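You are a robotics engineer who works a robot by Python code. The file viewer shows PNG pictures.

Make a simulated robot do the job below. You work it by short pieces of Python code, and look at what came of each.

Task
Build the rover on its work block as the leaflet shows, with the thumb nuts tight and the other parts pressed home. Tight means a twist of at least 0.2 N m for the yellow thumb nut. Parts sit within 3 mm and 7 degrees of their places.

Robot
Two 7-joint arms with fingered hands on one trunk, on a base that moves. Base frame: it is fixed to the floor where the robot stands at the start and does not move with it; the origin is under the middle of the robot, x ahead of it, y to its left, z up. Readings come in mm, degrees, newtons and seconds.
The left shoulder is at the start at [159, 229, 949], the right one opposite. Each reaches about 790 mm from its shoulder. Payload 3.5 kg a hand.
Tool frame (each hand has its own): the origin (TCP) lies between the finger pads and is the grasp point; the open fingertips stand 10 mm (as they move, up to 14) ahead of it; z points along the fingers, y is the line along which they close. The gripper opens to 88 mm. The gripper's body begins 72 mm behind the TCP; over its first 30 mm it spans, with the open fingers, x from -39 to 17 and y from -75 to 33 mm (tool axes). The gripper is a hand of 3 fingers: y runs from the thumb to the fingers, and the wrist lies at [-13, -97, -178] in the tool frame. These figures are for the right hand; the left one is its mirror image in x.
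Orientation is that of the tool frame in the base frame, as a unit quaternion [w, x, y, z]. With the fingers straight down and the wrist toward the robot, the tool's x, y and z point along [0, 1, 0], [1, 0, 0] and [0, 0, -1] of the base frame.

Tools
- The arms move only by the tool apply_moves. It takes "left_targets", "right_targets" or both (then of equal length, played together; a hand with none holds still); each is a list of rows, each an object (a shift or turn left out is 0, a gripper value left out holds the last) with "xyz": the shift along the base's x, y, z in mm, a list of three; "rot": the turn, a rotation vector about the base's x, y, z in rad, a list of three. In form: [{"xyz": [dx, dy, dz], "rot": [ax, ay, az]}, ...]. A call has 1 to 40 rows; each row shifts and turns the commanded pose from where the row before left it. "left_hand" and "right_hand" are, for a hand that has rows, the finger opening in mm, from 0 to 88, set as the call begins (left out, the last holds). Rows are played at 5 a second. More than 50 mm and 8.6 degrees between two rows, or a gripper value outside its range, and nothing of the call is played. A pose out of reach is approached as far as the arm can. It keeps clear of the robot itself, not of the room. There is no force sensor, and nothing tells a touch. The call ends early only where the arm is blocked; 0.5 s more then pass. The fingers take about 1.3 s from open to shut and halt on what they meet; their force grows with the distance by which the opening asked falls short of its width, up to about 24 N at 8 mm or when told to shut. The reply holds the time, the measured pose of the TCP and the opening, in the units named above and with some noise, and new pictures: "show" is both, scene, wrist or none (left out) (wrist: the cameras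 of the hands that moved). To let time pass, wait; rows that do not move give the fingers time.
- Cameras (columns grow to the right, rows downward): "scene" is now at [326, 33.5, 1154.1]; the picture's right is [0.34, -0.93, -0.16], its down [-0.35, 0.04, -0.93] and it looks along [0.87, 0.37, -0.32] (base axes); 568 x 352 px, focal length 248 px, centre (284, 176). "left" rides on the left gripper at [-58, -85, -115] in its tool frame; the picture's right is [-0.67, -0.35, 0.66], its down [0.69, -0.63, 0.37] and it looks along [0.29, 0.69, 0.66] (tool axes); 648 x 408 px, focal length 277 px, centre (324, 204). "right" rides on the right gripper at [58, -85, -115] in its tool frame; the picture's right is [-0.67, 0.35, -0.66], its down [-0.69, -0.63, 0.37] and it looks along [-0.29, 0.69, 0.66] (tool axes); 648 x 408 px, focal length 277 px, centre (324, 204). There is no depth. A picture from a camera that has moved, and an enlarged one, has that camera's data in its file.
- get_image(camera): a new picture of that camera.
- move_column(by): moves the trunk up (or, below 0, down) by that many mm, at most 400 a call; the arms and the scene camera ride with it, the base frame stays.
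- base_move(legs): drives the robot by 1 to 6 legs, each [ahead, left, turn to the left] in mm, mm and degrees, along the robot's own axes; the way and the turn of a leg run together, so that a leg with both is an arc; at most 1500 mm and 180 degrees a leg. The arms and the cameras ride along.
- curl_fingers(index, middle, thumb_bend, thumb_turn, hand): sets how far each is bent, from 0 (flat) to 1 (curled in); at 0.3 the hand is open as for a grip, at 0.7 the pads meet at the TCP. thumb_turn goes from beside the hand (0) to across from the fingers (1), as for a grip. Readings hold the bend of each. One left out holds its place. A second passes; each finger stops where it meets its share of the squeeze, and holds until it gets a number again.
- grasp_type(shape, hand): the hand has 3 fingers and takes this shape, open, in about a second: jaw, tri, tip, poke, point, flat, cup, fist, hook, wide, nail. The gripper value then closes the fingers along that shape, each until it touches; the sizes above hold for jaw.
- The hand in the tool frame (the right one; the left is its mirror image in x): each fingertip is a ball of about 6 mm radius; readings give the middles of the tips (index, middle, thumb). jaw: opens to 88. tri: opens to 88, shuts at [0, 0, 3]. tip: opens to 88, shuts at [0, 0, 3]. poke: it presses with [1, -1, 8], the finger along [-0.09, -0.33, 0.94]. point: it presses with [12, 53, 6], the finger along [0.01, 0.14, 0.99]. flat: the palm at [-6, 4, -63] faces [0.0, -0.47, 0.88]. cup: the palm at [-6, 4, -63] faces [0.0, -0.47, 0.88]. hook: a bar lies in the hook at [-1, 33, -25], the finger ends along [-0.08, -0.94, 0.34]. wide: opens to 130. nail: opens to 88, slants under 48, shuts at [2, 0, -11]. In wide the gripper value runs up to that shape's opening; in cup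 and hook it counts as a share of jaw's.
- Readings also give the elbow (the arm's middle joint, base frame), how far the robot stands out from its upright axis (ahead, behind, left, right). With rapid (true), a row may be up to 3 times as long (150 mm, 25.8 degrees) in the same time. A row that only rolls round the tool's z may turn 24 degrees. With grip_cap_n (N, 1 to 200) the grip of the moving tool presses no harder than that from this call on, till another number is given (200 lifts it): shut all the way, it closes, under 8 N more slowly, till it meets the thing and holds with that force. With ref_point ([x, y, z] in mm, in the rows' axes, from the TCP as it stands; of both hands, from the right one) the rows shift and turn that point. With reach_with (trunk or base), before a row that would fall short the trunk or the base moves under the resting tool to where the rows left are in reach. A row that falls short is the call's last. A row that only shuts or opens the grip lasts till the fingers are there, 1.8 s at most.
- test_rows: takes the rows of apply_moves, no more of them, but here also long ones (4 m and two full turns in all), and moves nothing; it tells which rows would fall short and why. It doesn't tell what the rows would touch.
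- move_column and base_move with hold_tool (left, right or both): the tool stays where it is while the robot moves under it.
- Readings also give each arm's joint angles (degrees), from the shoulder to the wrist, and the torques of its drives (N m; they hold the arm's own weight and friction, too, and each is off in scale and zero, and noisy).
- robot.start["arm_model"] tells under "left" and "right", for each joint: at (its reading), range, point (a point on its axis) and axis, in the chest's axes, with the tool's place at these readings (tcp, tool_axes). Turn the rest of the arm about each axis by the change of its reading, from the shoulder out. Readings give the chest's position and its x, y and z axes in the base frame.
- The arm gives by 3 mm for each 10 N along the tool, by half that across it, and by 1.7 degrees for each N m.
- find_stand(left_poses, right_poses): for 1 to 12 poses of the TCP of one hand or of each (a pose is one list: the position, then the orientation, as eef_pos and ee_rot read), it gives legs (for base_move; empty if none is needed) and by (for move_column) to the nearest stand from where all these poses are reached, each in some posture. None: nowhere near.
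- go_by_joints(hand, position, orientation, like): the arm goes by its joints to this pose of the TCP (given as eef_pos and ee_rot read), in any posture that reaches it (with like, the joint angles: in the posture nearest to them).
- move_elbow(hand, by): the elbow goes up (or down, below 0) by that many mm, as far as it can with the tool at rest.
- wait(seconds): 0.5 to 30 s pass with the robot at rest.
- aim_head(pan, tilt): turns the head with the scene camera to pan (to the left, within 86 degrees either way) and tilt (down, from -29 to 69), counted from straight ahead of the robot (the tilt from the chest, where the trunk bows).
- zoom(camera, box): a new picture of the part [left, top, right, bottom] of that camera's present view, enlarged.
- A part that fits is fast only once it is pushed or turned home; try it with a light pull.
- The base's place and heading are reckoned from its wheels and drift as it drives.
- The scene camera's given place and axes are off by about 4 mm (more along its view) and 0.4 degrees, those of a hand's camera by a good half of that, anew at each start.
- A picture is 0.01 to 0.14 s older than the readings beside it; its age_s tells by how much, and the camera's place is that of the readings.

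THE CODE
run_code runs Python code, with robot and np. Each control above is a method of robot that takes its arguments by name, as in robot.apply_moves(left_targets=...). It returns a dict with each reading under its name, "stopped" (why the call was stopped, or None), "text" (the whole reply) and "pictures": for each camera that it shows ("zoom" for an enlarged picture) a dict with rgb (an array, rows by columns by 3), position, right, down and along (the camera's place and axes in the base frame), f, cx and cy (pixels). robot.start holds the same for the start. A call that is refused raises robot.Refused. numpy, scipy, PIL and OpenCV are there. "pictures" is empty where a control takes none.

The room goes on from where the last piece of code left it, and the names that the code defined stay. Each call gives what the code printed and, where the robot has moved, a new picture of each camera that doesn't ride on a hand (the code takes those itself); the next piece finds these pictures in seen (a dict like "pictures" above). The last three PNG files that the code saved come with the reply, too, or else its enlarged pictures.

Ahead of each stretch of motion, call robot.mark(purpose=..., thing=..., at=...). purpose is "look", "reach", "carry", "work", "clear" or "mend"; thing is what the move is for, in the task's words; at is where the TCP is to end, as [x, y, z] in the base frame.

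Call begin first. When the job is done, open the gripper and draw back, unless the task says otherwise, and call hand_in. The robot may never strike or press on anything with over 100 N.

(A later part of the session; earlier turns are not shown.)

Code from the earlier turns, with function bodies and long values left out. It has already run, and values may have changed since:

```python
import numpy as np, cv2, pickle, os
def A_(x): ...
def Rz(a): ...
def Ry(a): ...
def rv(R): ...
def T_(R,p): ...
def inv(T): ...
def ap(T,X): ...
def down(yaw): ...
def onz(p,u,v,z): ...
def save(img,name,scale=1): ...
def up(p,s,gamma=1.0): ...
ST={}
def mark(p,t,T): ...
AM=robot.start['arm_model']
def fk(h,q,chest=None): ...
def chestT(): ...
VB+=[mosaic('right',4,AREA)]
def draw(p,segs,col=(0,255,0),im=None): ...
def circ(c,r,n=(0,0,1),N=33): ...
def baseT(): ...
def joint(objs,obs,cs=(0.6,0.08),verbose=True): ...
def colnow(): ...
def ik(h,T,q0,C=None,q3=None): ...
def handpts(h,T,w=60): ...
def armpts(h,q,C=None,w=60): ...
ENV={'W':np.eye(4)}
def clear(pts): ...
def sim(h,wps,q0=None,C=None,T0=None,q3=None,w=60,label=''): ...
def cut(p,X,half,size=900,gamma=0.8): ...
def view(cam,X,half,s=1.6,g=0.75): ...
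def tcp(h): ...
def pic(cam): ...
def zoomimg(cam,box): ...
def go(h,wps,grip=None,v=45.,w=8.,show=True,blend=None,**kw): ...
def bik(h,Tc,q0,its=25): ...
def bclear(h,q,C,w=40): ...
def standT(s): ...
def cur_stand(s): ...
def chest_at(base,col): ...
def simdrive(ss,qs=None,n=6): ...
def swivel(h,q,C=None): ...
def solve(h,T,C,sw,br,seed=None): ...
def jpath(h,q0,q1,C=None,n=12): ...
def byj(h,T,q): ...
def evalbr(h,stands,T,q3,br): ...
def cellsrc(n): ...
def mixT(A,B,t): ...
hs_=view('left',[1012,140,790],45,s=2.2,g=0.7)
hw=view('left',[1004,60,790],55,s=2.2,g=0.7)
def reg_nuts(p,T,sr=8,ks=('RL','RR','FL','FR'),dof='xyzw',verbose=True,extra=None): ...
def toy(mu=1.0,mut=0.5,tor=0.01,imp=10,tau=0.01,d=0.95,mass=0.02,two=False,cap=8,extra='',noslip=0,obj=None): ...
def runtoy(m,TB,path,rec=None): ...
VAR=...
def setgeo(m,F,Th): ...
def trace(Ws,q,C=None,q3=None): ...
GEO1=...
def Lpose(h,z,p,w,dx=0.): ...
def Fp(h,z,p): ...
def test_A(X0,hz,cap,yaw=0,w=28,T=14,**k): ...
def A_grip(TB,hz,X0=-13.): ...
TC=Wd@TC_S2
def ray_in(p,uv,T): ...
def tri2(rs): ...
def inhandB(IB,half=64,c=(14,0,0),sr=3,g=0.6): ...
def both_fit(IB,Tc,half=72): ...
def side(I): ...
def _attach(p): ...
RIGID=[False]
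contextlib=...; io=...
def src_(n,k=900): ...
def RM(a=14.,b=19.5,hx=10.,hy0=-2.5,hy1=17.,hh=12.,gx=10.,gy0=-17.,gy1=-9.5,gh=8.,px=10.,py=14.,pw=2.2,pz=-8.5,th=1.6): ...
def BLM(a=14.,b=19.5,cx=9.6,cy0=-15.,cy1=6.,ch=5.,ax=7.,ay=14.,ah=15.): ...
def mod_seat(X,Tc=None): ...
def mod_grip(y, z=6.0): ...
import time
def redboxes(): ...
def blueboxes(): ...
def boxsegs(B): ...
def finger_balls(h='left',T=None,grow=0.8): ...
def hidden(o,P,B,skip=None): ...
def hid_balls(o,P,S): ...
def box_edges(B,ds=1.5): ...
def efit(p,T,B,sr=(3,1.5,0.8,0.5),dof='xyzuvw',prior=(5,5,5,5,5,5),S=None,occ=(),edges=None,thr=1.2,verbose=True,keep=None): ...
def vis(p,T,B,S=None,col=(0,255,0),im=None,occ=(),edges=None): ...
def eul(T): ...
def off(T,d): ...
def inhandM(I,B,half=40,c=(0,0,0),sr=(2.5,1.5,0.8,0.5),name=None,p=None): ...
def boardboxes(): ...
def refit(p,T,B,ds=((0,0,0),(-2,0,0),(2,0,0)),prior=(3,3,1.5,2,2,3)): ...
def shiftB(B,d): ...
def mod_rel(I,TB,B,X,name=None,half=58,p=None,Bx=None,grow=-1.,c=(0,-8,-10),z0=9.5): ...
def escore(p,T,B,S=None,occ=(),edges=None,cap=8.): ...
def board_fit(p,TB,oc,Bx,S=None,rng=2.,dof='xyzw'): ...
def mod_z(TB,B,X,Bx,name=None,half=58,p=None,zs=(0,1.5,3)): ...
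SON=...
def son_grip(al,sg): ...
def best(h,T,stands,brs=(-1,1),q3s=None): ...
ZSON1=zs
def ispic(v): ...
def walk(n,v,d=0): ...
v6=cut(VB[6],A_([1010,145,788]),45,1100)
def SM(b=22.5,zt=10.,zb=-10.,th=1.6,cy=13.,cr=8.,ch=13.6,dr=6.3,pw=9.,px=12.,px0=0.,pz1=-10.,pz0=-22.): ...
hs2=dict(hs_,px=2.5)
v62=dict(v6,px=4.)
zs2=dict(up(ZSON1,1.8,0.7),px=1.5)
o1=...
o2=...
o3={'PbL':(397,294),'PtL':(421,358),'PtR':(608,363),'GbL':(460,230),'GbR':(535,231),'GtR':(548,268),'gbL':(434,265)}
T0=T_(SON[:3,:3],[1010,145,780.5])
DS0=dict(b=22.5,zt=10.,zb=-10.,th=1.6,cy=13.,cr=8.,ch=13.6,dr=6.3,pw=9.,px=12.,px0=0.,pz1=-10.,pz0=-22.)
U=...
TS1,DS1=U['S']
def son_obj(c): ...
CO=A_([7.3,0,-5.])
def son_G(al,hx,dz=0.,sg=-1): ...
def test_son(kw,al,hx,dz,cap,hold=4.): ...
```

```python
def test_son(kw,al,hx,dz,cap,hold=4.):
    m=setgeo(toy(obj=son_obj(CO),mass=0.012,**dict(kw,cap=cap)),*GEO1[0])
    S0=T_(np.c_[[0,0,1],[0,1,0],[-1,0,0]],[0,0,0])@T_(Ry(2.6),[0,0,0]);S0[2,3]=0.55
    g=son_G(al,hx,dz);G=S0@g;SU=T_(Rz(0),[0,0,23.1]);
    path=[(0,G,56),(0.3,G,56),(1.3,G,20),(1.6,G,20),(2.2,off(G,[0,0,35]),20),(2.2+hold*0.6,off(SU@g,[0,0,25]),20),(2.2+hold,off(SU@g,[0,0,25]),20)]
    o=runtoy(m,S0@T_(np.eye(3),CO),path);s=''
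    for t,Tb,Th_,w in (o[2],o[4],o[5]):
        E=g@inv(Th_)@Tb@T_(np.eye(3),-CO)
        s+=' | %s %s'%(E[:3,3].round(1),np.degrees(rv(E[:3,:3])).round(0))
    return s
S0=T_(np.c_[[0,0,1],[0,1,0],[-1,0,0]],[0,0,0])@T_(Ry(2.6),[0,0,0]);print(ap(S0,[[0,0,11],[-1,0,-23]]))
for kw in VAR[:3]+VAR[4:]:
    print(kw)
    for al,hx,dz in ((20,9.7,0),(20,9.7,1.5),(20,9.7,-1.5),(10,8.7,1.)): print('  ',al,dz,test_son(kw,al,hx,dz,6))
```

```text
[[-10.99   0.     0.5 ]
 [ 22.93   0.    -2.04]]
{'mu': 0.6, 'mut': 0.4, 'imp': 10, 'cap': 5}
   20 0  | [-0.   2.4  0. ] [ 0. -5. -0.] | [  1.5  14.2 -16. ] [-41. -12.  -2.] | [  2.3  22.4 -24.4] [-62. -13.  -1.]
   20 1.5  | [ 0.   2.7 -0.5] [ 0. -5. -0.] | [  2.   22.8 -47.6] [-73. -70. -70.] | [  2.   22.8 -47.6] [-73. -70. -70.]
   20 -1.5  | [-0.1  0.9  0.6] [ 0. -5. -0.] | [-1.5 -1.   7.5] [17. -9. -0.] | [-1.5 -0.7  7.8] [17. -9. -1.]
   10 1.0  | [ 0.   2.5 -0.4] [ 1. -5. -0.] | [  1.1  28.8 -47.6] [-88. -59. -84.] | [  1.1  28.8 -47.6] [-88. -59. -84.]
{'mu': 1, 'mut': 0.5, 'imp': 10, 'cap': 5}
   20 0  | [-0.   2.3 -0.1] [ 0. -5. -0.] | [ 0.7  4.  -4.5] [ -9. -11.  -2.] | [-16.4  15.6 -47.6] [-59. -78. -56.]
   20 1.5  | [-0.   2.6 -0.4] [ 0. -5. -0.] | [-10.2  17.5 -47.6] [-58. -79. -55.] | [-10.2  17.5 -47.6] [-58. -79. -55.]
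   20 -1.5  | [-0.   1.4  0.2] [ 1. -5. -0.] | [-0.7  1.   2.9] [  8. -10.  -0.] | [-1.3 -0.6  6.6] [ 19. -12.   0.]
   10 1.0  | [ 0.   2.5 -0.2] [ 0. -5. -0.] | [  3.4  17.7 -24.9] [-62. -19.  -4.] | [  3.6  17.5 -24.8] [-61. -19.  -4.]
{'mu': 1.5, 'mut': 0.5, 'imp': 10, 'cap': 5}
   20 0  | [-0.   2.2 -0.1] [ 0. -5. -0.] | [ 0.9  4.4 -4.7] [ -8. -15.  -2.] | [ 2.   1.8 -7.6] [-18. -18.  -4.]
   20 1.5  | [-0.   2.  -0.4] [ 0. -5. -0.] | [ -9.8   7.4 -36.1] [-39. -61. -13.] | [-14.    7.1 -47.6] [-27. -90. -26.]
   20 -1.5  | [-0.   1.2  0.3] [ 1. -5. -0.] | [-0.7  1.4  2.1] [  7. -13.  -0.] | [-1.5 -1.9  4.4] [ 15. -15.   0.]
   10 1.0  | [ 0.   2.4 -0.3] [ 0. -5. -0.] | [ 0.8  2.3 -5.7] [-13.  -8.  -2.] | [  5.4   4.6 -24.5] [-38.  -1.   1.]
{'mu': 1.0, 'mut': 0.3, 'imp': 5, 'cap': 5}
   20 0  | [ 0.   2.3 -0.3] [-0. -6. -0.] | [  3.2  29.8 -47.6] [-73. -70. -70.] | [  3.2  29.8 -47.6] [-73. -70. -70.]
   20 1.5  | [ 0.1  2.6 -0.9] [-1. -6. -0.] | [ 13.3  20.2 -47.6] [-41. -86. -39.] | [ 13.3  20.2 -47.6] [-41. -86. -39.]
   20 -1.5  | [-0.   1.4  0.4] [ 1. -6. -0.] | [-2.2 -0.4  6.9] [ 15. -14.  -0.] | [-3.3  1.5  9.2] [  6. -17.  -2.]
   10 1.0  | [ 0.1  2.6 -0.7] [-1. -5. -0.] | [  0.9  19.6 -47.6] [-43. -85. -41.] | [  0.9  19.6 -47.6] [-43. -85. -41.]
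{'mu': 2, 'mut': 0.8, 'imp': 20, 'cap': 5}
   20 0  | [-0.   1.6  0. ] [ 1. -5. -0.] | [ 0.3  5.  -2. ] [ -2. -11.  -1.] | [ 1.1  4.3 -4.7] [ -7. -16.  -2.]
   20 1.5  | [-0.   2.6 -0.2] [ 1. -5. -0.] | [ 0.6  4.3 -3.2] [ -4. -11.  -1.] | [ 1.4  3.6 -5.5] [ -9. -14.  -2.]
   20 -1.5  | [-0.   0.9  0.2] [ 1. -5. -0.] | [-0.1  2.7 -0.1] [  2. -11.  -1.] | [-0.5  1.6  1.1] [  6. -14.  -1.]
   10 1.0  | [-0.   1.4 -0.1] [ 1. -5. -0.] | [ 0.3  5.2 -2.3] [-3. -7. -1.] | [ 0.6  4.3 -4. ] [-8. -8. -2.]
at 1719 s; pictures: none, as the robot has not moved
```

```python
def son_G2(al,ph,c,hx,sg=-1):
    """c: (y,z) of the middle between the finger pair and the thumb; hx: mean height of the finger pair"""
    a,f=np.radians(al),np.radians(ph);y=A_([0,sg*np.cos(f),np.sin(f)]);n=A_([0,-sg*np.sin(f),np.cos(f)]);z=-A_([1,0,0])*np.cos(a)-n*np.sin(a)
    R=np.c_[np.cross(y,z),y,z];return T_(R,A_([hx,c[0],c[1]])-R@A_([2,0,3.]))
S0=T_(np.c_[[0,0,1],[0,1,0],[-1,0,0]],[0,0,0])@T_(Ry(-2.6),[0,0,0]);S0[2,3]=0.55;print(ap(S0,[[0,0,11],[-1,0,-23]]).round(1))
SU=T_(Rz(0),[0,0,23.1])
def test_son(kw,g,w0,cap,hold=4.,geo=0,full=False):
    m=setgeo(toy(obj=son_obj(CO),mass=0.012,**dict(kw,cap=cap)),*GEO1[geo]);G=S0@g
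    path=[(0,G,w0),(0.3,G,w0),(1.3,G,0),(1.6,G,0),(2.2,off(G,[0,0,35]),0),(2.2+hold*0.6,off(SU@g,[0,0,25]),0),(2.2+hold,off(SU@g,[0,0,25]),0),(2.2+2*hold,off(SU@g,[0,0,25]),0)]
    o=runtoy(m,S0@T_(np.eye(3),CO),path);s=''
    for t,Tb,Th_,w in (o[2],o[5],o[6]):
        E=g@inv(Th_)@Tb@T_(np.eye(3),-CO);s+=' | %s %s'%(E[:3,3].round(0).astype(int),np.degrees(rv(E[:3,:3])).round(0).astype(int))
    return s+' w %.0f'%w
def room_(g,w): return [int(p_[2]-r) for p_,r in handpts('left',SU@g,w)]
C={'d':(-40,(-13,0),26),'g':(-18,(2.7,-1.7),54),'g2':(-25,(2.,0.),54),'b':(26,(-4.4,-4.2),46)}
for k,(ph,c,w0) in C.items():
    for al in (0,10,20): print(k,al,room_(son_G2(al,ph,c,9.),w0-10))
for k,(ph,c,w0) in C.items():
    for al in (12,):
        for kw in (VAR[0],VAR[1],VAR[4],VAR[5]): print(k,al,kw['mu'],kw['imp'],test_son(kw,son_G2(al,ph,c,9.),w0,6))
```

```text
[[-11.    0.    0.1]
 [ 23.    0.    0.6]]
d 0 [33, 17, 5, -13, 28, 101, 86, 26, 26, 5, -10, 5]
d 10 [57, 36, 18, -1, 40, 116, 104, 32, 27, 10, -4, 5]
d 20 [80, 54, 31, 9, 52, 129, 121, 37, 27, 15, 1, 5]
g 0 [-3, -9, -7, -14, 9, 82, 61, 22, 24, 7, -11, 3]
g 10 [26, 13, 8, 0, 24, 101, 83, 29, 25, 14, -3, 4]
g 20 [56, 36, 24, 12, 38, 117, 104, 36, 25, 21, 3, 4]
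g2 0 [10, 0, -2, -13, 17, 91, 71, 28, 29, 5, -12, 2]
g2 10 [38, 22, 13, 0, 31, 109, 92, 34, 30, 11, -6, 2]
g2 20 [66, 44, 28, 13, 44, 124, 112, 41, 30, 18, 0, 3]
b 0 [-77, -63, -32, -12, -29, 13, -6, -5, 3, 30, 12, 20]
b 10 [-49, -41, -16, 0, -15, 31, 15, 1, 3, 36, 19, 20]
b 20 [-21, -20, -1, 13, -2, 46, 34, 7, 3, 42, 26, 21]
d 12 0.6 10  | [0 2 2] [5 0 0] | [  1   0 -13] [-24  -1  -2] | [  1   9 -25] [-44   0   1] w 0
d 12 1 10  | [0 2 2] [ 5  0 -1] | [  2   0 -13] [-25  -2  -5] | [  2   5 -12] [-19  -3  -5] w 1
d 12 1.0 5  | [0 2 2] [ 4  0 -1] | [ 2  6 -7] [ 1 -4 -4] | [ 38  25 -35] [-40  83  40] w 0
d 12 2 20  | [0 1 2] [4 0 0] | [ 2  2 -7] [-18  -1  -7] | [  3   0 -15] [-31  -2 -10] w 1
g 12 0.6 10  | [0 4 0] [-4  0  0] | [ 13  21 -48] [-29 -89 -28] | [ 13  21 -48] [-29 -89 -28] w 0
g 12 1 10  | [0 4 0] [-4  0  0] | [ -5  25 -48] [-15 -92 -14] | [ -5  25 -48] [-15 -92 -14] w 0
g 12 1.0 5  | [ 0  5 -1] [-7  0  0] | [ 10  16 -48] [-19 -91 -18] | [ 10  16 -48] [-19 -91 -18] w 0
g 12 2 20  | [0 3 0] [-3  0  0] | [ 0 15 -1] [-13   0  -1] | [  2  13 -16] [-39  -2  -5] w 3
g2 12 0.6 10  | [ 0 13  3] [-4  0  0] | [-1  6  9] [25 -1  1] | [-1  6  9] [24 -2  0] w 13
g2 12 1 10  | [ 0 13  3] [-4  0  0] | [-1  6  9] [24 -2  0] | [-1  6  9] [24 -3  0] w 13
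g2 12 1.0 5  | [ 0 13  4] [-3  0  0] | [-1  7  9] [24 -4 -1] | [-1  7  9] [24 -5 -1] w 13
g2 12 2 20  | [0 4 0] [-4  0  0] | [ 38  32 -35] [-42  83  42] | [ 38  32 -35] [-42  83  42] w 0
b 12 0.6 10  | [0 3 0] [ 4 -1  0] | [ 0 10 -4] [ 5 -6  0] | [ 0  9 -4] [ 5 -7  0] w 28
b 12 1 10  | [0 3 0] [ 5 -1  0] | [ 0 10 -6] [ 8 -7  1] | [ 0  8 -6] [10 -8  1] w 26
b 12 1.0 5  | [ 0  3 -1] [ 6 -2  0] | [ 0  8 -6] [11 -8  1] | [ 0 -7 -1] [17 -6  1] w 10
b 12 2 20  | [0 1 0] [ 5 -1  0] | [ 0 11 -6] [ 6 -6  1] | [ 0 11 -6] [ 7 -8  1] w 28
at 1719 s; pictures: none, as the robot has not moved
```

```python
def test_son(kw,g,w0,cap,ts=(2.5,1.5,3.),geo=0,mass=0.012):
    m=setgeo(toy(obj=son_obj(CO),mass=mass,**dict(kw,cap=cap)),*GEO1[geo]);G=S0@g
    for b in ('i','m','t'):   # a weak centring spring, as the real hand keeps the thing near the TCP
        j=m.joint(b).id;m.jnt_stiffness[j]=(400 if b=='t' else 200);m.qpos_spring[m.jnt_qposadr[j]]=0.0195
    path=[(0,G,w0),(0.3,G,w0),(1.0,G,0),(1.3,G,0),(1.7,off(G,[0,0,14]),0)];t=1.7
    for d in ts: t+=d;path.append((t,off(SU@g,[0,0,6]),0))
    o=runtoy(m,S0@T_(np.eye(3),CO),path);s=''
    for t,Tb,Th_,w in o[4:]:
        E=g@inv(Th_)@Tb@T_(np.eye(3),-CO);s+=' | %s %s'%(E[:3,3].round(0).astype(int),np.degrees(rv(E[:3,:3])).round(0).astype(int))
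    return s+' w %.0f'%w
for cap in (1.5,3):
  for ph,c in ((0,(0.7,0)),(0,(0.7,-1)),(0,(0.7,1)),(5,(0.7,-1.2))):
    for kw in (VAR[1],VAR[4]): print(cap,ph,c,kw['imp'],test_son(kw,son_G2(17,ph,c,9.3),54,cap))
for al in (15,20,25): print(al,room_(son_G2(al,0,(0.7,0),9.3),42))
```

```text
1.5 0 (0.7, 0) 10  | [ 0  0 -1] [-1 -2  0] | [ 0  1 -1] [-1 -2  0] | [ 0  1 -2] [-3 -3  0] w 38
1.5 0 (0.7, 0) 5  | [ 0  1 -2] [-2 -3  0] | [ 0  1 -3] [-4 -3  0] | [ 0  1 -4] [-8 -5 -1] w 36
1.5 0 (0.7, -1) 10  | [ 0  0 -1] [-1 -2  0] | [ 0  0 -1] [-1 -2  0] | [ 0  0 -1] [-2 -3  0] w 39
1.5 0 (0.7, -1) 5  | [ 0  0 -1] [-2 -3  0] | [ 0  0 -2] [-3 -4 -1] | [ 0  1 -3] [-6 -6 -1] w 38
1.5 0 (0.7, 1) 10  | [ 0  1 -1] [-1 -2  0] | [ 0  1 -1] [-2 -2  0] | [ 0  1 -2] [-4 -3  0] w 37
1.5 0 (0.7, 1) 5  | [ 0  1 -2] [-3 -3  0] | [ 0  1 -3] [-5 -4  0] | [ 0  2 -5] [-9 -5 -1] w 34
1.5 5 (0.7, -1.2) 10  | [0 1 0] [ 1 -2  0] | [0 1 0] [ 1 -2  0] | [ 0  1 -1] [ 1 -3  0] w 39
1.5 5 (0.7, -1.2) 5  | [ 0  1 -1] [ 2 -3  0] | [ 0  1 -1] [ 2 -4  0] | [ 0  1 -1] [ 4 -6  0] w 39
3 0 (0.7, 0) 10  | [ 0  0 -2] [-3 -3  0] | [ 0  1 -2] [-4 -3 -1] | [ 0  1 -4] [-8 -5 -1] w 36
3 0 (0.7, 0) 5  | [ 1  1 -4] [ -7 -10  -1] | [ 1  2 -5] [-10 -10  -2] | [ 2  3 -5] [-15  -4  -2] w 32
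3 0 (0.7, -1) 10  | [ 0  0 -1] [-2 -3  0] | [ 0  0 -1] [-3 -3 -1] | [ 0  1 -3] [-5 -5 -1] w 38
3 0 (0.7, -1) 5  | [ 0  0 -2] [-5 -5 -1] | [ 0  1 -4] [-9 -7 -1] | [ 1  3 -5] [-16  -4  -2] w 34
3 0 (0.7, 1) 10  | [ 0  1 -2] [-4 -4 -1] | [ 0  1 -3] [-5 -4 -1] | [ 0  2 -5] [-9 -5 -1] w 33
3 0 (0.7, 1) 5  | [ 3  2 -6] [ -9 -19  -4] | [ 3  3 -6] [-11 -18  -5] | [ 4  3 -6] [-13 -17  -4] w 31
3 5 (0.7, -1.2) 10  | [0 0 0] [ 2 -3  0] | [0 0 0] [ 2 -4  0] | [0 1 0] [ 4 -6  0] w 38
3 5 (0.7, -1.2) 5  | [0 1 0] [ 5 -6  0] | [0 1 1] [ 8 -7  0] | [-1  2  3] [ 18 -10   1] w 35
15 [15, 6, 9, 9, 18, 89, 72, 24, 18, 31, 12, 14]
20 [30, 17, 18, 17, 26, 97, 83, 27, 19, 35, 16, 15]
25 [45, 29, 26, 24, 33, 105, 93, 31, 19, 38, 20, 15]
at 1719 s; pictures: none, as the robot has not moved
```

```python
z2=up(zoomimg('scene',[372,100,520,192]),1.8,0.8)
print('H',[onz(z2,u,v,z).round(0)[:2].tolist() for u,v,z in ((497,241,779),(505,302,779),(533,305,779),(594,317,779),(623,309,779),(612,246,796),(506,234,796))])
print('A',onz(z2,272,297,800).round(0),'B',onz(z2,853,186,800).round(0),'son',onz(z2,672,160,792).round(0),'tray',[onz(z2,u,v,z).round(0)[:2].tolist() for u,v,z in ((305,548,779),(354,431,787),(448,468,787))])
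print('wall',[onz(z2,u,v,779).round(0)[:2].tolist() for u,v in ((5,52),(500,90),(970,120))],'end',onz(z2,1021,215,779).round(0))
save(z2,'a.png');src_('ik',900);src_('chest_for',400);src_('bik',700)
```

```text
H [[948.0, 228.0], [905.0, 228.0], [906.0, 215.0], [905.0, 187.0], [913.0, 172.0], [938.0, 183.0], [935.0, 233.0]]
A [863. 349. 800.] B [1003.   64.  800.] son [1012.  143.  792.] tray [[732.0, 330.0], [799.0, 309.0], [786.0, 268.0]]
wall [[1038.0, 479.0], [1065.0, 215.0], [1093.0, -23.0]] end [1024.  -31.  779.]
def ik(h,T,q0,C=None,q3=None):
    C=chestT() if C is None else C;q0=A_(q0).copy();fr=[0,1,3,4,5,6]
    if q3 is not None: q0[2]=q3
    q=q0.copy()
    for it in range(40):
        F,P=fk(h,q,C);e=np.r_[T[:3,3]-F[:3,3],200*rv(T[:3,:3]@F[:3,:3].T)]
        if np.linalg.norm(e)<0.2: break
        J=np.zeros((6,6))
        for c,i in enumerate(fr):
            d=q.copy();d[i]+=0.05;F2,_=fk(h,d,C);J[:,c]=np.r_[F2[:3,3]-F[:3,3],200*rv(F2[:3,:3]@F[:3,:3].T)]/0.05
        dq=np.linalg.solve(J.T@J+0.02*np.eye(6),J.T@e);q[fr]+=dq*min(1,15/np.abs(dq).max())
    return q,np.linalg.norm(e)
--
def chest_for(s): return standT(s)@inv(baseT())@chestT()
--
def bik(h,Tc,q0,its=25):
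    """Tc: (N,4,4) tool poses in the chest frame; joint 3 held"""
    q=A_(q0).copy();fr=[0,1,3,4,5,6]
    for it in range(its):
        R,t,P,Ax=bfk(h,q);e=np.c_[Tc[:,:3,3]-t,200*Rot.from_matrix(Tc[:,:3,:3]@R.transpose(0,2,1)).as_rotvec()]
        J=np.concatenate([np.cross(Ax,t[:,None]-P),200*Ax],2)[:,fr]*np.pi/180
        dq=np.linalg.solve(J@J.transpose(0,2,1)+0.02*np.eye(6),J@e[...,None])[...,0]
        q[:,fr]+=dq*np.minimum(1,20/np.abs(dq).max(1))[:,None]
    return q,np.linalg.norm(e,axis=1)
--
at 1719 s; pictures: a.png
```

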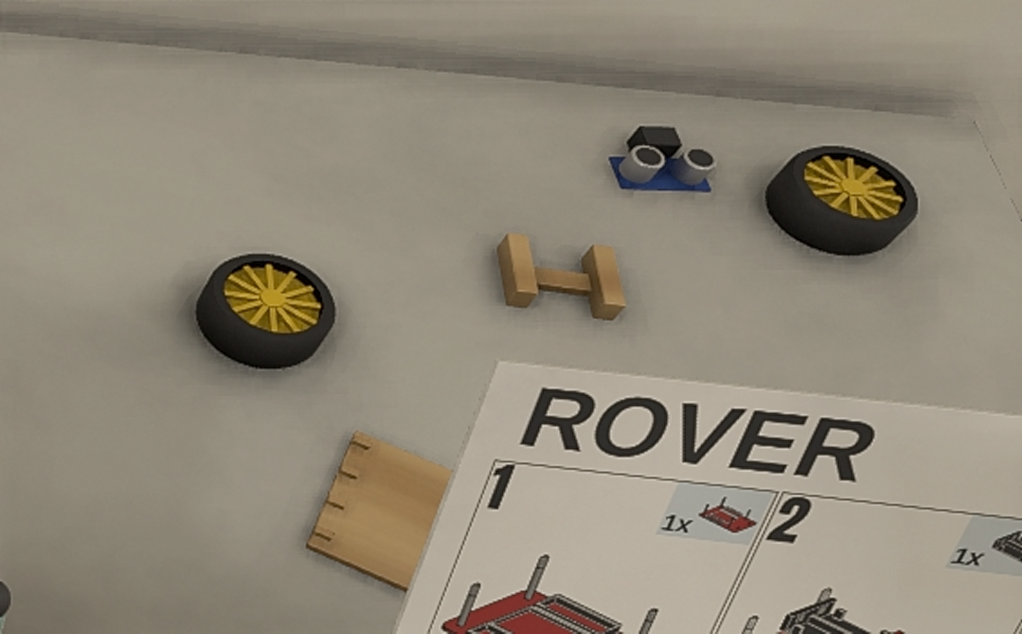

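```python
SON=T_(Rz(11)@S0[:3,:3],[1013,143.5,780.3])
gS=son_G2(19,3,(0.7,-0.7),9.6)
OBS=[((863,349),31,803),((1003,64),31,803),((926,222),24,797),((922,178),24,797),((770,290),45,790)]
def upr(x,y,psi,tilt=0): return T_(Rz(psi),[x,y,779.8])@T_(Ry(-tilt),[-1,0,0])@T_(np.eye(3),[1,0,23.1])
def scan(h,stand,T0,Ts,br,q3,lift=30,n=10,w=46,skip=3):
    C=chest_at(stand[:3],stand[3]);Wi=inv(ENV['W']);m,dl,q,X=evalbr(h,[stand],Wi@T0,q3,br)
    if m[0]<0: return None
    N=len(Ts);q=np.tile(q[0],(N,1));rg=A_(AM[h]['range']);Cs=np.tile(C,(N,1,1));R=A_([r for p_,r in handpts(h,np.eye(4),w)]+[60]*7+list(56-12*np.linspace(0,1,7)))
    out=np.full((N,5),999.);qs=[q.copy()]
    for s in np.arange(1,n+1)/n:
        Tc=A_([inv(C)@Wi@off(mixT(T0,T,s),[0,0,lift*min(1,4*s,4*(1-s))]) for T in Ts]);q0=q.copy();q,e=bik(h,Tc,q,12);qs.append(q.copy())
        m=np.where((e<1)&(np.abs(q-q0).max(1)<60),np.minimum(q-rg[:,0],rg[:,1]-q).min(1),-99);dl,dw,X=bclear(h,q,Cs,w);X=X@ENV['W'][:3,:3].T+ENV['W'][:3,3]
        dt=(X[:,:,2]-R-780)[:,R>20].min(1);dw=((1088-0.1*X[...,1])-X[...,0]-R).min(1);do=np.full(N,999.)
        if s*n>skip:
            for c,r,z in OBS: do=np.minimum(do,(np.hypot(np.maximum(np.linalg.norm(X[...,:2]-A_(c),axis=2)-r,0),np.maximum(X[...,2]-z,0))-R).min(1))
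        out=np.minimum(out,np.c_[m,dl,dt,dw,do])
    return out,A_(qs)
cand=[(x,y,ps) for x in (800,870,940,1000) for y in (130,270,330,430,500,580) for ps in range(-180,180,30) if all(np.hypot(x-c[0],y-c[1])>r+30 for c,r,z in OBS)]
Ts=[upr(*c,3)@gS for c in cand];res=[];t0=time.time()
for stand in [(186,160,-85,279),(182,230,-85,279),(186,160,-70,279),(186,160,-85,200),(190,90,-85,279)]:
    for br in (1,-1):
        for q3 in (-110,-85,-60):
            o=scan('left',stand,SON@gS,Ts,br,q3)
            if o is None: continue
            sc=np.minimum.reduce([o[0][:,0],o[0][:,1]-20,o[0][:,2]*2,o[0][:,3],o[0][:,4]*2])
            for i in np.argsort(-sc)[:4]: res.append((sc[i],stand,br,q3,cand[i],o[0][i].round().astype(int).tolist(),o[1][-1,i].round().astype(int).tolist()))
for r in sorted(res,key=lambda a:-a[0])[:28]: print(int(r[0]),*r[1:])
print(time.time()-t0)
```

```text
15 (186, 160, -85, 200) 1 -60 (800, 430, -120) [37, 35, 19, 50, 8] [-21, 88, -60, 79, -118, 92, 35]
14 (186, 160, -85, 200) 1 -110 (870, 130, 120) [37, 35, 19, 59, 10] [13, 90, -110, 101, 119, 110, 48]
14 (186, 160, -85, 200) -1 -110 (870, 130, 120) [37, 35, 19, 59, 10] [13, 90, -110, 101, 10, -110, -61]
14 (186, 160, -85, 200) 1 -85 (800, 430, -120) [38, 34, 19, 50, 8] [-3, 90, -85, 79, -107, 83, 38]
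14 (186, 160, -85, 200) 1 -85 (870, 130, 120) [43, 34, 19, 59, 10] [-7, 91, -85, 101, 117, 106, 44]
14 (186, 160, -85, 200) -1 -85 (870, 130, 120) [43, 34, 19, 59, 10] [-7, 91, -85, 101, 4, -106, -70]
14 (186, 160, -85, 200) -1 -60 (1000, 270, 150) [33, 34, 19, 33, 12] [-27, 86, -60, 76, 13, -73, -82]
14 (186, 160, -85, 200) 1 -85 (800, 130, 90) [47, 34, 19, 66, 9] [-17, 88, -85, 94, 80, 113, 41]
14 (186, 160, -85, 200) -1 -85 (800, 130, 90) [47, 34, 19, 66, 9] [-17, 88, -85, 94, -26, -113, -65]
11 (186, 160, -85, 200) 1 -60 (870, 130, 120) [33, 32, 19, 59, 10] [-26, 89, -60, 101, 115, 100, 40]
11 (186, 160, -85, 200) -1 -60 (870, 130, 120) [33, 32, 19, 59, 10] [-26, 89, -60, 101, -3, -100, -78]
11 (186, 160, -85, 200) 1 -60 (1000, 270, 150) [11, 34, 19, 33, 12] [-27, 86, -60, 76, 153, 73, 58]
11 (186, 160, -85, 200) 1 -110 (800, 430, -120) [37, 31, 19, 50, 8] [14, 89, -110, 79, -97, 75, 40]
11 (186, 160, -85, 200) 1 -60 (800, 130, 90) [28, 31, 19, 66, 9] [-35, 86, -60, 94, 79, 103, 43]
11 (186, 160, -85, 200) -1 -60 (800, 130, 90) [28, 31, 19, 66, 9] [-35, 86, -60, 94, -37, -103, -73]
10 (186, 160, -85, 200) -1 -85 (1000, 270, 150) [44, 30, 19, 33, 12] [-10, 88, -85, 77, 18, -74, -73]
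9 (186, 160, -85, 200) -1 -85 (870, 270, -180) [31, 32, 19, 59, 5] [2, 92, -85, 104, 65, -102, -68]
9 (186, 160, -85, 200) -1 -110 (870, 270, -180) [35, 32, 19, 59, 5] [23, 92, -110, 104, 66, -97, -64]
9 (186, 160, -85, 200) -1 -60 (870, 270, -180) [27, 30, 19, 59, 5] [-17, 90, -60, 104, 64, -107, -71]
9 (186, 160, -85, 200) 1 -110 (870, 270, -150) [30, 41, 19, 55, 5] [33, 90, -110, 89, -134, 93, 42]
9 (186, 160, -85, 200) 1 -85 (870, 270, -150) [21, 37, 19, 55, 5] [14, 91, -85, 89, -143, 101, 36]
7 (186, 160, -85, 200) 1 -110 (870, 430, -150) [31, 32, 19, 52, 4] [11, 89, -110, 86, -133, 67, 59]
7 (186, 160, -85, 200) -1 -110 (1000, 270, -180) [37, 30, 19, 37, 4] [22, 88, -110, 75, 62, -70, -92]
5 (186, 160, -85, 200) -1 -110 (1000, 130, 150) [37, 37, 19, 40, 3] [27, 90, -110, 82, 34, -78, -85]
14.05602478981018
at 1719 s; pictures: none, as the robot has not moved
```

```python
for i in range(551,558):
    b=io.StringIO()
    with contextlib.redirect_stdout(b): r_=cellsrc(i)
    print((b.getvalue() or r_)[:800]);print('--')
src_('swivel',600);src_('column',300)
```

```text
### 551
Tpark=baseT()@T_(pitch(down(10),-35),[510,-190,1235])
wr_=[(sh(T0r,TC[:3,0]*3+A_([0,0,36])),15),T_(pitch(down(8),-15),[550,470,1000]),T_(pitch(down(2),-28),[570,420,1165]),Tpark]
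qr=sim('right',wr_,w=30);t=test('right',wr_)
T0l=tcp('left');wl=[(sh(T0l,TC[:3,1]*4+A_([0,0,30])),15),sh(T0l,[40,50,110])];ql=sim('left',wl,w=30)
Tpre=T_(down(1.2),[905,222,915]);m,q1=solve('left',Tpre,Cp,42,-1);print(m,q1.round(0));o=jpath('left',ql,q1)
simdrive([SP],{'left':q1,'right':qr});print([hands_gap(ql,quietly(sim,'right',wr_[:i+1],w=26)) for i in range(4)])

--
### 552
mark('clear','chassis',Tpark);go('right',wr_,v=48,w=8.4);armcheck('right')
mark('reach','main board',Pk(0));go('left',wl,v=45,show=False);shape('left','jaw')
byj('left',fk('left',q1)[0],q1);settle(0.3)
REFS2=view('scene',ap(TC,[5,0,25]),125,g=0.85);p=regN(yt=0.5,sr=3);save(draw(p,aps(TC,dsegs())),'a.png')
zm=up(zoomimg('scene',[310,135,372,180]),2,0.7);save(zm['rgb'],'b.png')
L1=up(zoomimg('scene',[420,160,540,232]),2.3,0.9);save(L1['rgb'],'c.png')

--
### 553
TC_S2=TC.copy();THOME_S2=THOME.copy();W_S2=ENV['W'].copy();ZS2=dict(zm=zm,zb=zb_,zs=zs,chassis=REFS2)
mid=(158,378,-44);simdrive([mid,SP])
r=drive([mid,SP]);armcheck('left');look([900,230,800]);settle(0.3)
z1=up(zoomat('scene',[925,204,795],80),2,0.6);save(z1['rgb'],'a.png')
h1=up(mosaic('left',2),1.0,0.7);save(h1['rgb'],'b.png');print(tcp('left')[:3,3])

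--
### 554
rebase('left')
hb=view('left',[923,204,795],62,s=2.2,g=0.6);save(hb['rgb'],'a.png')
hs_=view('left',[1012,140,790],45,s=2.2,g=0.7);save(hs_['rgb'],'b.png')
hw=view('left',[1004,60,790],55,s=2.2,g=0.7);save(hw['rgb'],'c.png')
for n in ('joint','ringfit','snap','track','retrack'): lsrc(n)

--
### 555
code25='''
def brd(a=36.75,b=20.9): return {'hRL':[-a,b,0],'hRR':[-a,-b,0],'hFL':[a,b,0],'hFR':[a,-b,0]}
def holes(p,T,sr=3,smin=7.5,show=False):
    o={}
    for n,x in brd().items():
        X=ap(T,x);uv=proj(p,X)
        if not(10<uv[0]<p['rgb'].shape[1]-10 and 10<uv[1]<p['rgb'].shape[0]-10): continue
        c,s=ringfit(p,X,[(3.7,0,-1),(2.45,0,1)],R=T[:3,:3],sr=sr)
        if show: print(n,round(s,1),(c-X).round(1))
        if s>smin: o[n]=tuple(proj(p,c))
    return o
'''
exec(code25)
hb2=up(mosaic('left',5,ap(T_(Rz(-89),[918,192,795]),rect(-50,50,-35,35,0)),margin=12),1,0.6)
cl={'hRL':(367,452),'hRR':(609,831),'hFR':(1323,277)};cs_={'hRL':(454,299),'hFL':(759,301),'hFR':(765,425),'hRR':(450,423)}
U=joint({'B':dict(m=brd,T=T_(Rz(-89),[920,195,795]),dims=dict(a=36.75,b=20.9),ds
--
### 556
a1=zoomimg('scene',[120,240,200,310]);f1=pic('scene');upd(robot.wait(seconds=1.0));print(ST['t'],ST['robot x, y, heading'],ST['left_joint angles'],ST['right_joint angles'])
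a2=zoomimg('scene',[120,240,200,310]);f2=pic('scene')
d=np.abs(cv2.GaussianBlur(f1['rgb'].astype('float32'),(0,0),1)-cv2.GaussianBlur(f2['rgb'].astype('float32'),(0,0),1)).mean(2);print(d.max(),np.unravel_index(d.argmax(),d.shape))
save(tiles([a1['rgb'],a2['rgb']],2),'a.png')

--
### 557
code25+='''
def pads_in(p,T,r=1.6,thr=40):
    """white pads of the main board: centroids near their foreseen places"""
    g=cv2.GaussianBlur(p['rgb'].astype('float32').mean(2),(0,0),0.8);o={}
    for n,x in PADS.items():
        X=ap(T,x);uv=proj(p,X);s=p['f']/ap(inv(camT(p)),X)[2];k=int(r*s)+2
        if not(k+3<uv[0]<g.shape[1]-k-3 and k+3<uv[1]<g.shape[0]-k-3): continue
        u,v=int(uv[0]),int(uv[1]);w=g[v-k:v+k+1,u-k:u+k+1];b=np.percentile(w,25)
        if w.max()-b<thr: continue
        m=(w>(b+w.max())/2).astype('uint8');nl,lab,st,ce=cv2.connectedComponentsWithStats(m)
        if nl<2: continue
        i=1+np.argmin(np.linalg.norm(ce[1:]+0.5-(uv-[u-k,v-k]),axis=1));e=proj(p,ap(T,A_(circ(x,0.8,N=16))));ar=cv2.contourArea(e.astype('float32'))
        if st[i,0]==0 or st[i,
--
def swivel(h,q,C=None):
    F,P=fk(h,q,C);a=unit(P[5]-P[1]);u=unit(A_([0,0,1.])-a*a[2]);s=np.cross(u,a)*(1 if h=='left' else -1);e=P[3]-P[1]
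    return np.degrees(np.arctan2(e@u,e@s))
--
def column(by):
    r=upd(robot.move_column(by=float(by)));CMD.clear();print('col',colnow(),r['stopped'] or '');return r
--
at 1719 s; pictures: none, as the robot has not moved
```

```python
OBS=[((863,349),31,803),((1003,64),31,803)]+[((x,y),9,797) for x,y in ((912,222),(926,224),(941,226),(912,180),(926,181),(941,183),(926,202))]+[((x,y),16,789) for x,y in ((745,312),(782,300),(772,270),(735,280),(762,240),(726,250))]
gU=T_(down(0),[7.0,0,0.5+3.])     # second grip: fingers on the eyes, thumb on the back
cand=[(x,y,ps) for x in (830,855,880,990) for y in (235,260,285) for ps in (-195,-180,-165,-150,-135)]
Ts=[upr(*c,3)@gS for c in cand];res=[];t0=time.time()
for stand in [(436-0.0575*y-238,y,h_,c) for y in (120,165,210) for h_ in (-85,-76) for c in (200,240)]:
    for q3 in (-110,-90):
        o=scan('left',stand,SON@gS,Ts,-1,q3,lift=26,skip=2)
        if o is None: continue
        C=chest_at(stand[:3],stand[3]);q=o[1][-1];N=len(q);rg=A_(AM['left']['range']);m2=np.full(N,99.);d2=np.full(N,99.)
        for s in np.arange(1,9)/8:
            Tc=A_([inv(C)@inv(ENV['W'])@off(mixT(T,upr(*c)@gU,s),[0,0,50*min(1,3*s,3*(1-s))]) for T,c in zip(Ts,cand)]);q0=q.copy();q,e=bik('left',Tc,q,12)
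            m2=np.minimum(m2,np.where((e<1)&(np.abs(q-q0).max(1)<60),np.minimum(q-rg[:,0],rg[:,1]-q).min(1),-99));d2=np.minimum(d2,bclear('left',q,np.tile(C,(N,1,1)))[0])
        sc=np.minimum.reduce([o[0][:,0],o[0][:,1]-15,o[0][:,2]*2,o[0][:,3],o[0][:,4]*3,m2,d2-15])
        for i in np.argsort(-sc)[:3]: res.append((sc[i],tuple(int(v) for v in stand),q3,cand[i],o[0][i].round().astype(int).tolist(),int(m2[i]),int(d2[i]),o[1][0,i].round().astype(int).tolist(),o[1][-1,i].round().astype(int).tolist(),q[i].round().astype(int).tolist()))
for r in sorted(res,key=lambda a:-a[0])[:22]: print(int(r[0]),*[str(x).replace(' ','') for x in r[1:]])
print(time.time()-t0)
```

```text
-12 (185,210,-76,240) -90 (830,235,-195) [14,11,19,64,3] -12 11 [24,80,-90,35,-132,-39,-119] [20,79,-90,103,64,-127,-67] [29,91,-90,58,176,-92,-147]
-12 (185,210,-76,200) -90 (830,235,-195) [15,17,19,64,3] -12 13 [26,91,-90,49,-129,-36,-124] [22,87,-90,113,66,-130,-64] [31,100,-90,66,177,-92,-147]
-13 (185,210,-76,240) -90 (830,260,-195) [15,11,19,64,4] -13 12 [24,80,-90,35,-132,-39,-119] [17,80,-90,104,61,-125,-66] [25,92,-90,58,177,-91,-151]
-13 (188,165,-76,240) -90 (830,235,-195) [20,10,19,64,3] -13 11 [18,82,-90,37,-123,-44,-124] [14,81,-90,105,59,-124,-65] [23,93,-90,60,178,-89,-154]
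-13 (185,210,-76,200) -90 (830,260,-195) [16,17,19,64,4] -13 13 [26,91,-90,49,-129,-36,-124] [18,88,-90,114,63,-127,-63] [27,101,-90,67,178,-91,-151]
-14 (185,210,-76,240) -90 (830,285,-195) [16,11,19,63,3] -14 12 [24,80,-90,35,-132,-39,-119] [13,81,-90,104,58,-123,-65] [22,93,-90,58,179,-90,-155]
-14 (188,165,-76,200) -90 (830,235,-195) [22,17,19,64,3] -14 12 [19,93,-90,50,-119,-42,-129] [15,89,-90,115,60,-126,-62] [24,102,-90,68,179,-89,-155]
-15 (188,165,-76,240) -90 (830,260,-195) [21,10,19,64,4] -15 11 [18,82,-90,37,-123,-44,-124] [11,82,-90,105,56,-122,-64] [19,94,-90,59,180,-88,-158]
-15 (185,210,-76,200) -90 (830,285,-195) [17,17,19,63,3] -15 14 [26,91,-90,49,-129,-36,-124] [14,89,-90,114,59,-125,-62] [23,102,-90,66,180,-90,-155]
-16 (185,210,-76,200) -110 (830,235,-195) [17,17,19,64,3] -16 13 [38,91,-110,49,-115,-40,-128] [38,86,-110,113,68,-125,-60] [47,99,-110,66,180,-90,-151]
-16 (191,120,-76,240) -90 (830,235,-195) [26,9,19,64,3] -16 10 [12,83,-90,35,-115,-50,-127] [8,82,-90,105,54,-121,-62] [16,95,-90,60,181,-87,-161]
-16 (188,165,-76,200) -90 (830,260,-195) [23,16,19,64,4] -16 12 [19,93,-90,50,-119,-42,-129] [11,90,-90,114,57,-124,-61] [20,102,-90,67,181,-88,-159]
-17 (185,210,-76,200) -110 (830,260,-195) [18,18,19,64,4] -17 14 [38,91,-110,49,-115,-40,-128] [34,87,-110,114,65,-124,-59] [43,100,-110,66,181,-89,-154]
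-17 (188,165,-76,240) -90 (830,285,-195) [22,10,19,63,3] -17 11 [18,82,-90,37,-123,-44,-124] [7,82,-90,105,52,-119,-63] [15,94,-90,58,182,-88,-162]
-17 (188,165,-76,200) -110 (830,235,-195) [24,18,19,64,3] -17 12 [31,92,-110,49,-107,-46,-132] [31,88,-110,114,62,-123,-57] [41,101,-110,68,182,-88,-158]
-18 (191,120,-76,200) -90 (830,235,-195) [28,15,19,64,3] -18 11 [12,93,-90,48,-111,-49,-131] [8,90,-90,114,54,-123,-59] [17,103,-90,68,182,-87,-163]
-18 (188,165,-76,200) -90 (855,235,-195) [23,25,19,61,3] -18 24 [19,93,-90,50,-119,-42,-129] [16,90,-90,111,56,-119,-68] [25,98,-90,57,182,-97,-154]
-18 (191,120,-76,240) -90 (830,260,-195) [27,9,19,64,4] -18 11 [12,83,-90,35,-115,-50,-127] [4,82,-90,104,50,-118,-61] [12,95,-90,59,183,-86,-165]
-18 (185,210,-76,200) -110 (830,285,-195) [19,18,19,63,3] -18 14 [38,91,-110,49,-115,-40,-128] [31,88,-110,114,61,-122,-58] [40,101,-110,66,183,-88,-159]
-19 (185,210,-76,240) -110 (830,235,-195) [18,9,19,64,3] -19 10 [32,79,-110,35,-114,-43,-123] [35,78,-110,103,67,-122,-62] [41,90,-110,57,184,-90,-153]
-19 (188,165,-76,200) -110 (830,260,-195) [25,18,19,64,4] -19 13 [31,92,-110,49,-107,-46,-132] [27,89,-110,114,59,-121,-56] [37,102,-110,67,184,-87,-162]
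-20 (185,210,-76,240) -110 (830,260,-195) [18,11,19,64,4] -20 12 [32,79,-110,35,-114,-43,-123] [32,79,-110,104,64,-120,-61] [38,91,-110,58,184,-89,-156]
16.568601846694946
at 1719 s; pictures: none, as the robot has not moved
```

```python
def seq_search(stands_,cand,br,q3s,gS):
  Ts=[upr(*c,3)@gS for c in cand];res=[]
  for stand in stands_:
    for q3 in q3s:
        o=scan('left',stand,SON@gS,Ts,br,q3,lift=26,skip=2,n=12)
        if o is None: continue
        C=chest_at(stand[:3],stand[3]);q=o[1][-1];N=len(q);rg=A_(AM['left']['range']);m2=np.full(N,99.);d2=np.full(N,99.)
        for s in np.arange(1,9)/8:
            Tc=A_([inv(C)@inv(ENV['W'])@off(mixT(T,upr(*c)@gU,s),[0,0,50*min(1,3*s,3*(1-s))]) for T,c in zip(Ts,cand)]);q0=q.copy();q,e=bik('left',Tc,q,12)
            m2=np.minimum(m2,np.where((e<1)&(np.abs(q-q0).max(1)<60),np.minimum(q-rg[:,0],rg[:,1]-q).min(1),-99));d2=np.minimum(d2,bclear('left',q,np.tile(C,(N,1,1)))[0])
        sc=np.minimum.reduce([o[0][:,0],o[0][:,1]-15,o[0][:,2]*2,o[0][:,3],o[0][:,4]*3,m2,d2-15]);tv=np.abs(np.diff(o[1],axis=0)).max(2).max(0)
        for i in np.argsort(-sc)[:3]: res.append((sc[i],tuple(int(v) for v in stand),q3,cand[i],o[0][i].round().astype(int).tolist(),int(m2[i]),int(d2[i]),int(tv[i]),o[1][0,i].round().astype(int).tolist(),o[1][-1,i].round().astype(int).tolist(),q[i].round().astype(int).tolist()))
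  for r in sorted(res,key=lambda a:-a[0])[:20]: print(int(r[0]),*[str(x).replace(' ','') for x in r[1:]])
cand=[(x,y,ps) for x in (830,855,880) for y in (235,260,285) for ps in (-165,-150,-135,-120,-105)]+[(x,y,ps) for x in (780,820,860,930) for y in (420,460) for ps in (-165,-150,-135,-120,-105)]
seq_search([(436-0.0575*y-238,y,h_,c) for y in (120,165,210) for h_ in (-85,-76) for c in (200,240)],cand,1,(-110,-90),gS)
```

```text
17 (185,210,-76,240) -110 (780,420,-105) [24,33,19,47,6] 37 66 18 [32,79,-110,35,43,43,34] [30,76,-110,59,-98,105,25] [-5,94,-110,67,33,90,-18]
17 (191,120,-76,240) -110 (780,420,-105) [24,33,19,47,6] 37 48 16 [20,82,-110,35,52,54,23] [20,78,-110,60,-92,92,27] [-20,80,-110,45,31,109,-25]
17 (188,165,-76,240) -110 (780,420,-105) [27,34,19,47,6] 37 66 18 [26,82,-110,36,48,48,28] [25,78,-110,61,-95,98,26] [-12,88,-110,58,32,99,-22]
17 (185,210,-85,240) -90 (780,420,-105) [24,33,19,47,6] 34 65 16 [8,83,-90,35,46,47,31] [8,79,-90,60,-98,101,25] [-32,85,-90,60,33,97,-21]
17 (191,120,-76,240) -90 (780,420,-105) [25,32,19,47,6] 36 58 16 [12,83,-90,35,39,50,27] [9,79,-90,60,-105,99,25] [-29,81,-90,45,23,103,-19]
17 (188,165,-76,240) -90 (780,420,-105) [27,32,19,47,6] 41 65 17 [18,82,-90,37,34,44,33] [14,79,-90,61,-109,106,25] [-24,89,-90,58,26,94,-17]
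16 (188,165,-85,240) -90 (780,420,-105) [23,32,19,47,6] 29 58 15 [1,82,-90,34,50,53,25] [2,79,-90,60,-94,94,26] [-36,77,-90,48,30,105,-23]
16 (188,165,-85,240) -110 (830,235,-135) [33,41,19,57,6] 37 69 18 [9,82,-110,34,62,57,22] [36,77,-110,73,-118,102,34] [5,93,-110,58,14,91,-18]
16 (191,120,-76,240) -110 (830,235,-135) [35,42,19,57,6] 37 73 19 [20,82,-110,35,52,54,23] [41,75,-110,74,-127,108,32] [16,94,-110,57,3,87,-13]
16 (191,120,-85,240) -90 (830,235,-135) [31,44,19,57,6] 41 74 16 [-5,80,-90,30,52,59,22] [19,81,-90,77,-129,105,35] [-15,90,-90,53,8,94,-20]
16 (191,120,-85,200) -90 (830,235,-135) [36,36,19,57,6] 34 62 17 [-7,90,-90,43,57,61,17] [20,90,-90,87,-128,104,37] [-17,97,-90,60,10,97,-25]
16 (188,165,-76,240) -110 (830,235,-135) [34,33,19,57,6] 37 67 21 [26,82,-110,36,48,48,28] [45,71,-110,69,-128,114,27] [23,95,-110,60,1,82,-5]
16 (191,120,-76,200) -110 (830,235,-135) [34,34,19,57,6] 35 59 20 [24,92,-110,48,52,53,19] [46,84,-110,85,-130,110,34] [17,102,-110,64,1,89,-14]
16 (188,165,-85,240) -90 (830,235,-135) [33,36,19,57,6] 42 70 18 [1,82,-90,34,50,53,25] [24,79,-90,73,-131,112,29] [-8,93,-90,58,7,88,-13]
16 (191,120,-85,200) -110 (830,235,-135) [37,39,19,57,6] 34 57 17 [4,89,-110,43,65,66,14] [35,89,-110,87,-120,97,40] [-3,96,-110,59,14,101,-29]
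16 (191,120,-85,240) -110 (830,235,-135) [30,48,19,57,6] 37 73 17 [2,79,-110,30,65,64,20] [31,80,-110,77,-117,96,39] [-3,89,-110,53,15,98,-25]
16 (191,120,-76,240) -90 (830,235,-135) [22,34,19,57,6] 37 66 19 [12,83,-90,35,39,50,27] [29,76,-90,74,-142,119,26] [2,95,-90,58,-3,85,-8]
16 (188,165,-85,200) -110 (830,235,-135) [37,37,19,57,6] 34 62 18 [12,91,-110,46,63,59,17] [40,87,-110,84,-121,104,36] [5,100,-110,64,12,94,-21]
16 (185,210,-85,240) -110 (780,420,-105) [24,31,19,47,6] 37 64 16 [16,82,-110,35,59,51,27] [18,78,-110,60,-84,94,26] [-20,84,-110,60,39,104,-26]
16 (185,210,-85,240) -110 (830,235,-135) [31,31,19,57,6] 37 63 20 [16,82,-110,35,59,51,27] [40,74,-110,67,-119,109,28] [12,95,-110,60,12,86,-11]
at 1719 s; pictures: none, as the robot has not moved
```

```python
p=pic('scene');print('2nd leaflet',onz(p,80,112,779).round(0),onz(p,53,23,1046).round(0),'gap',onz(p,200,92,779).round(0),onz(p,152,180,779).round(0))
SF=cur_stand((188,165,-84));print(SF,colnow(),ST['robot x, y, heading'])
Cf=standT(SF)@chest_at((0,0,0),240);C0=standT(SF)@inv(baseT())@chestT();G=SON@gS
for sw in (40,55,70): 
    b=solve('left',G,Cf,sw,1)
    if b: print('pick',sw,b[1].round(0),round(b[0]),A_(clear(armpts('left',b[1],Cf,54)[0])).round(0))
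Ttr=T_(G[:3,:3],[900,120,935])
for sw in (35,45,55):
    b=solve('left',Ttr,C0,sw,1);print('travel',sw,b[1].round(0),round(b[0]),A_(clear(armpts('left',b[1],C0,54)[0])).round(0),'here',fk('left',b[1])[0][:3,3].round(0))
qt=solve('left',Ttr,C0,45,1)[1]
T=tcp('left');wl=[(off(T,[0,0,25]),15),off(T,[50,90,100])];ql=sim('left',wl,w=30)
o=jpath('left',ql,qt);print(o[:,3:].round(0))
mid=(150,385,-50);simdrive([mid,SF],{'left':qt})
```

```text
2nd leaflet [ 766. 1607.  779.] [ 913. 1608. 1046.] gap [ 983. 1183.  779.] [ 541. 1151.  779.]
(180.83798052704626, 171.54479697614104, -82.94553221247305) 278.0 [140.0, 607.3, -20.5]
pick 40 [-19.  74. -20.  33. -15.  42.  50.] 31 [28. 54. 37.]
pick 55 [-16.  78. -38.  34.   5.  43.  42.] 32 [36. 54. 37.]
pick 70 [-10.  81. -57.  34.  24.  45.  35.] 32 [43. 54. 37.]
travel 35 [-75.  75.  32.  93. -58.  12. 113.] -9 [148. 166. 180.] here [ 518. 1221.  935.]
travel 45 [-82.  81.  30.  93.  -5.   7.  67.] -16 [148. 166. 180.] here [ 518. 1221.  935.]
travel 55 [-90.  88.  31.  92.  50.  11.  17.] -24 [147. 166. 180.] here [ 518. 1221.  935.]
 q [ 50.  49. -63. 111.  77. -58.  18.] err 0 margin 33(j4) leaf/wall/table [107. 427. 161.] elbow [ 519.  913. 1121.]
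 q [ 57.  71. -63. 115. 102. -52.  -0.] err 0 margin 29(j4) leaf/wall/table [136. 375. 186.] elbow [ 509.  986. 1214.]
jpath leaf/wall/table [194. 305. 105.] tcp [[599.0, 622.0, 988.0], [662.0, 730.0, 913.0], [663.0, 914.0, 866.0], [601.0, 1096.0, 878.0], [518.0, 1221.0, 935.0]] max tilt 22.0 min z 863.0
[[ 599.  622.  988.    0.]
 [ 624.  646.  962.    3.]
 [ 645.  683.  937.    6.]
 [ 662.  730.  913.    7.]
 [ 671.  787.  892.    8.]
 [ 671.  849.  876.    9.]
 [ 663.  914.  866.   10.]
 [ 648.  979.  863.   12.]
 [ 627. 1040.  867.   14.]
 [ 601. 1096.  878.   16.]
 [ 574. 1145.  894.   18.]
 [ 546. 1186.  913.   20.]
 [ 518. 1221.  935.   22.]]
left leaf/wall/table [148. 140. 180.] tcp path [[518.0, 1221.0], [682.0, 994.0], [782.0, 733.0], [885.0, 435.0], [900.0, 120.0]] z 935.0
right leaf/wall/table [187. 472. 454.] tcp path [[557.0, 254.0], [473.0, 49.0], [339.0, -128.0], [217.0, -265.0], [61.0, -362.0]] z 1238.0
gaps [246, 239, 236, 235, 238, 244, 253, 242, 234, 230, 229, 232, 239]
at 1719 s; pictures: none, as the robot has not moved
```

```python
qp,e=ik('left',G,[9,82,-105,34,62,57,22],Cf,-105);print(qp.round(0),e,swivel('left',qp,Cf),A_(clear(armpts('left',qp,Cf,54)[0])).round(0))
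Gp=off(G,[-12,0,30])
for Ttr in (T_(G[:3,:3],[900,120,935]),T_(Rz(-20)@G[:3,:3],[880,90,950]),T_(Rz(-25)@G[:3,:3],[870,40,960])):
    q=trace([Gp,off(Ttr,[0,0,-39])],qp,Cf,-105)[-1];qt,e=ik('left',Ttr,q,C0,-105);print(qt.round(0),round(e,1),round(swivel('left',qt,C0)),A_(clear(armpts('left',qt,C0,54)[0])).round(0),'here',fk('left',qt)[0][:3,3].round(0),'elbow',fk('left',qt,C0)[1][3].round(0))
    o=jpath('left',ql,qt);simdrive([(150,385,-48),SF],{'left':qt})
print(ST['stands out'])
```

```text
[   9.   82. -105.   34.   58.   55.   23.] 0.008751068058828653 102.09550922943536 [45. 54. 37.]
[  23.  119. -105.   96.   78.   36.   -8.] 0.2 84 [148. 166. 181.] here [ 518. 1221.  935.] elbow [ 696.  216. 1358.]
jpath leaf/wall/table [194. 339. 105.] tcp [[599.0, 622.0, 988.0], [629.0, 737.0, 910.0], [629.0, 893.0, 862.0], [589.0, 1065.0, 866.0], [518.0, 1221.0, 935.0]] max tilt 22.0 min z 857.0
left leaf/wall/table [148. 139. 181.] tcp path [[518.0, 1221.0], [672.0, 1003.0], [769.0, 755.0], [883.0, 447.0], [900.0, 120.0]] z 935.0
right leaf/wall/table [187. 472. 454.] tcp path [[557.0, 254.0], [480.0, 55.0], [357.0, -121.0], [228.0, -264.0], [61.0, -362.0]] z 1238.0
gaps [246, 240, 237, 236, 239, 245, 253, 242, 234, 229, 229, 232, 239]
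[  27.  120. -105.   93.   50.   43.   -2.] 0.0 80 [157. 175. 195.] here [ 536. 1189.  950.] elbow [ 694.  219. 1362.]
jpath leaf/wall/table [194. 316. 124.] tcp [[599.0, 622.0, 988.0], [651.0, 741.0, 916.0], [660.0, 898.0, 879.0], [618.0, 1058.0, 889.0], [536.0, 1189.0, 950.0]] max tilt 22.0 min z 876.0
left leaf/wall/table [157. 164. 195.] tcp path [[536.0, 1189.0], [681.0, 968.0], [770.0, 719.0], [873.0, 413.0], [880.0, 90.0]] z 950.0
right leaf/wall/table [187. 472. 454.] tcp path [[557.0, 254.0], [480.0, 55.0], [357.0, -121.0], [228.0, -264.0], [61.0, -362.0]] z 1238.0
gaps [246, 240, 237, 236, 239, 245, 253, 242, 234, 229, 229, 232, 239]
[  38.  120. -105.   95.   38.   35.   10.] 0.0 69 [153. 182. 205.] here [ 575. 1157.  960.] elbow [ 693.  223. 1361.]
jpath leaf/wall/table [194. 293. 153.] tcp [[599.0, 622.0, 988.0], [665.0, 737.0, 932.0], [688.0, 885.0, 907.0], [657.0, 1033.0, 918.0], [575.0, 1157.0, 960.0]] max tilt 22.0 min z 907.0
left leaf/wall/table [153. 162. 205.] tcp path [[575.0, 1157.0], [712.0, 928.0], [790.0, 672.0], [879.0, 362.0], [870.0, 40.0]] z 960.0
right leaf/wall/table [187. 472. 454.] tcp path [[557.0, 254.0], [480.0, 55.0], [357.0, -121.0], [228.0, -264.0], [61.0, -362.0]] z 1238.0
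gaps [246, 240, 237, 236, 239, 245, 253, 242, 234, 229, 229, 232, 239]
[545.0, 257.0, 483.0, 551.0]
at 1719 s; pictures: none, as the robot has not moved
```

```python
Ttr=T_(Rz(-20)@G[:3,:3],[880,90,950]);q=trace([Gp,off(Ttr,[0,0,-39])],qp,Cf,-105)[-1];qt,e=ik('left',Ttr,q,C0,-105)
RIGID[0]=False
mark('clear','blue module',wl[-1]);go('left',wl,grip=50,v=45,show=False,grip_cap_n=200)
mark('reach','sonar',G);byj('left',fk('left',qt)[0],qt)
REF3=view('scene',ap(TC,[5,0,35]),110,g=0.85);Tn,_=reg_nuts(REF3,TC,8);save(REF3,'a.png')
simdrive([(138,385,-48),SF])
```

```text
left at [ 535.8 1190.7  950.8] e [-0.2  0.9  1.1] [0.  0.2 0.2] w 49.3 q [  23.  120. -102.   94.   50.   44.   -2.] sw 81 t 1724.0 
Traceback (most recent call last):
  File "code565", line 6, in reg_nuts
    M=rov3();o={}
  File "code263", line 3, in rov3
    M=rovm()
  File "code187", line 3, in rovm
    M=rov2(**DPm)
  File "code165", line 2, in rov2
    M=rover(**DR)
TypeError: rover() got an unexpected keyword argument 'a'
at 1724 s; pictures: scene, 4439_zoom.png
```

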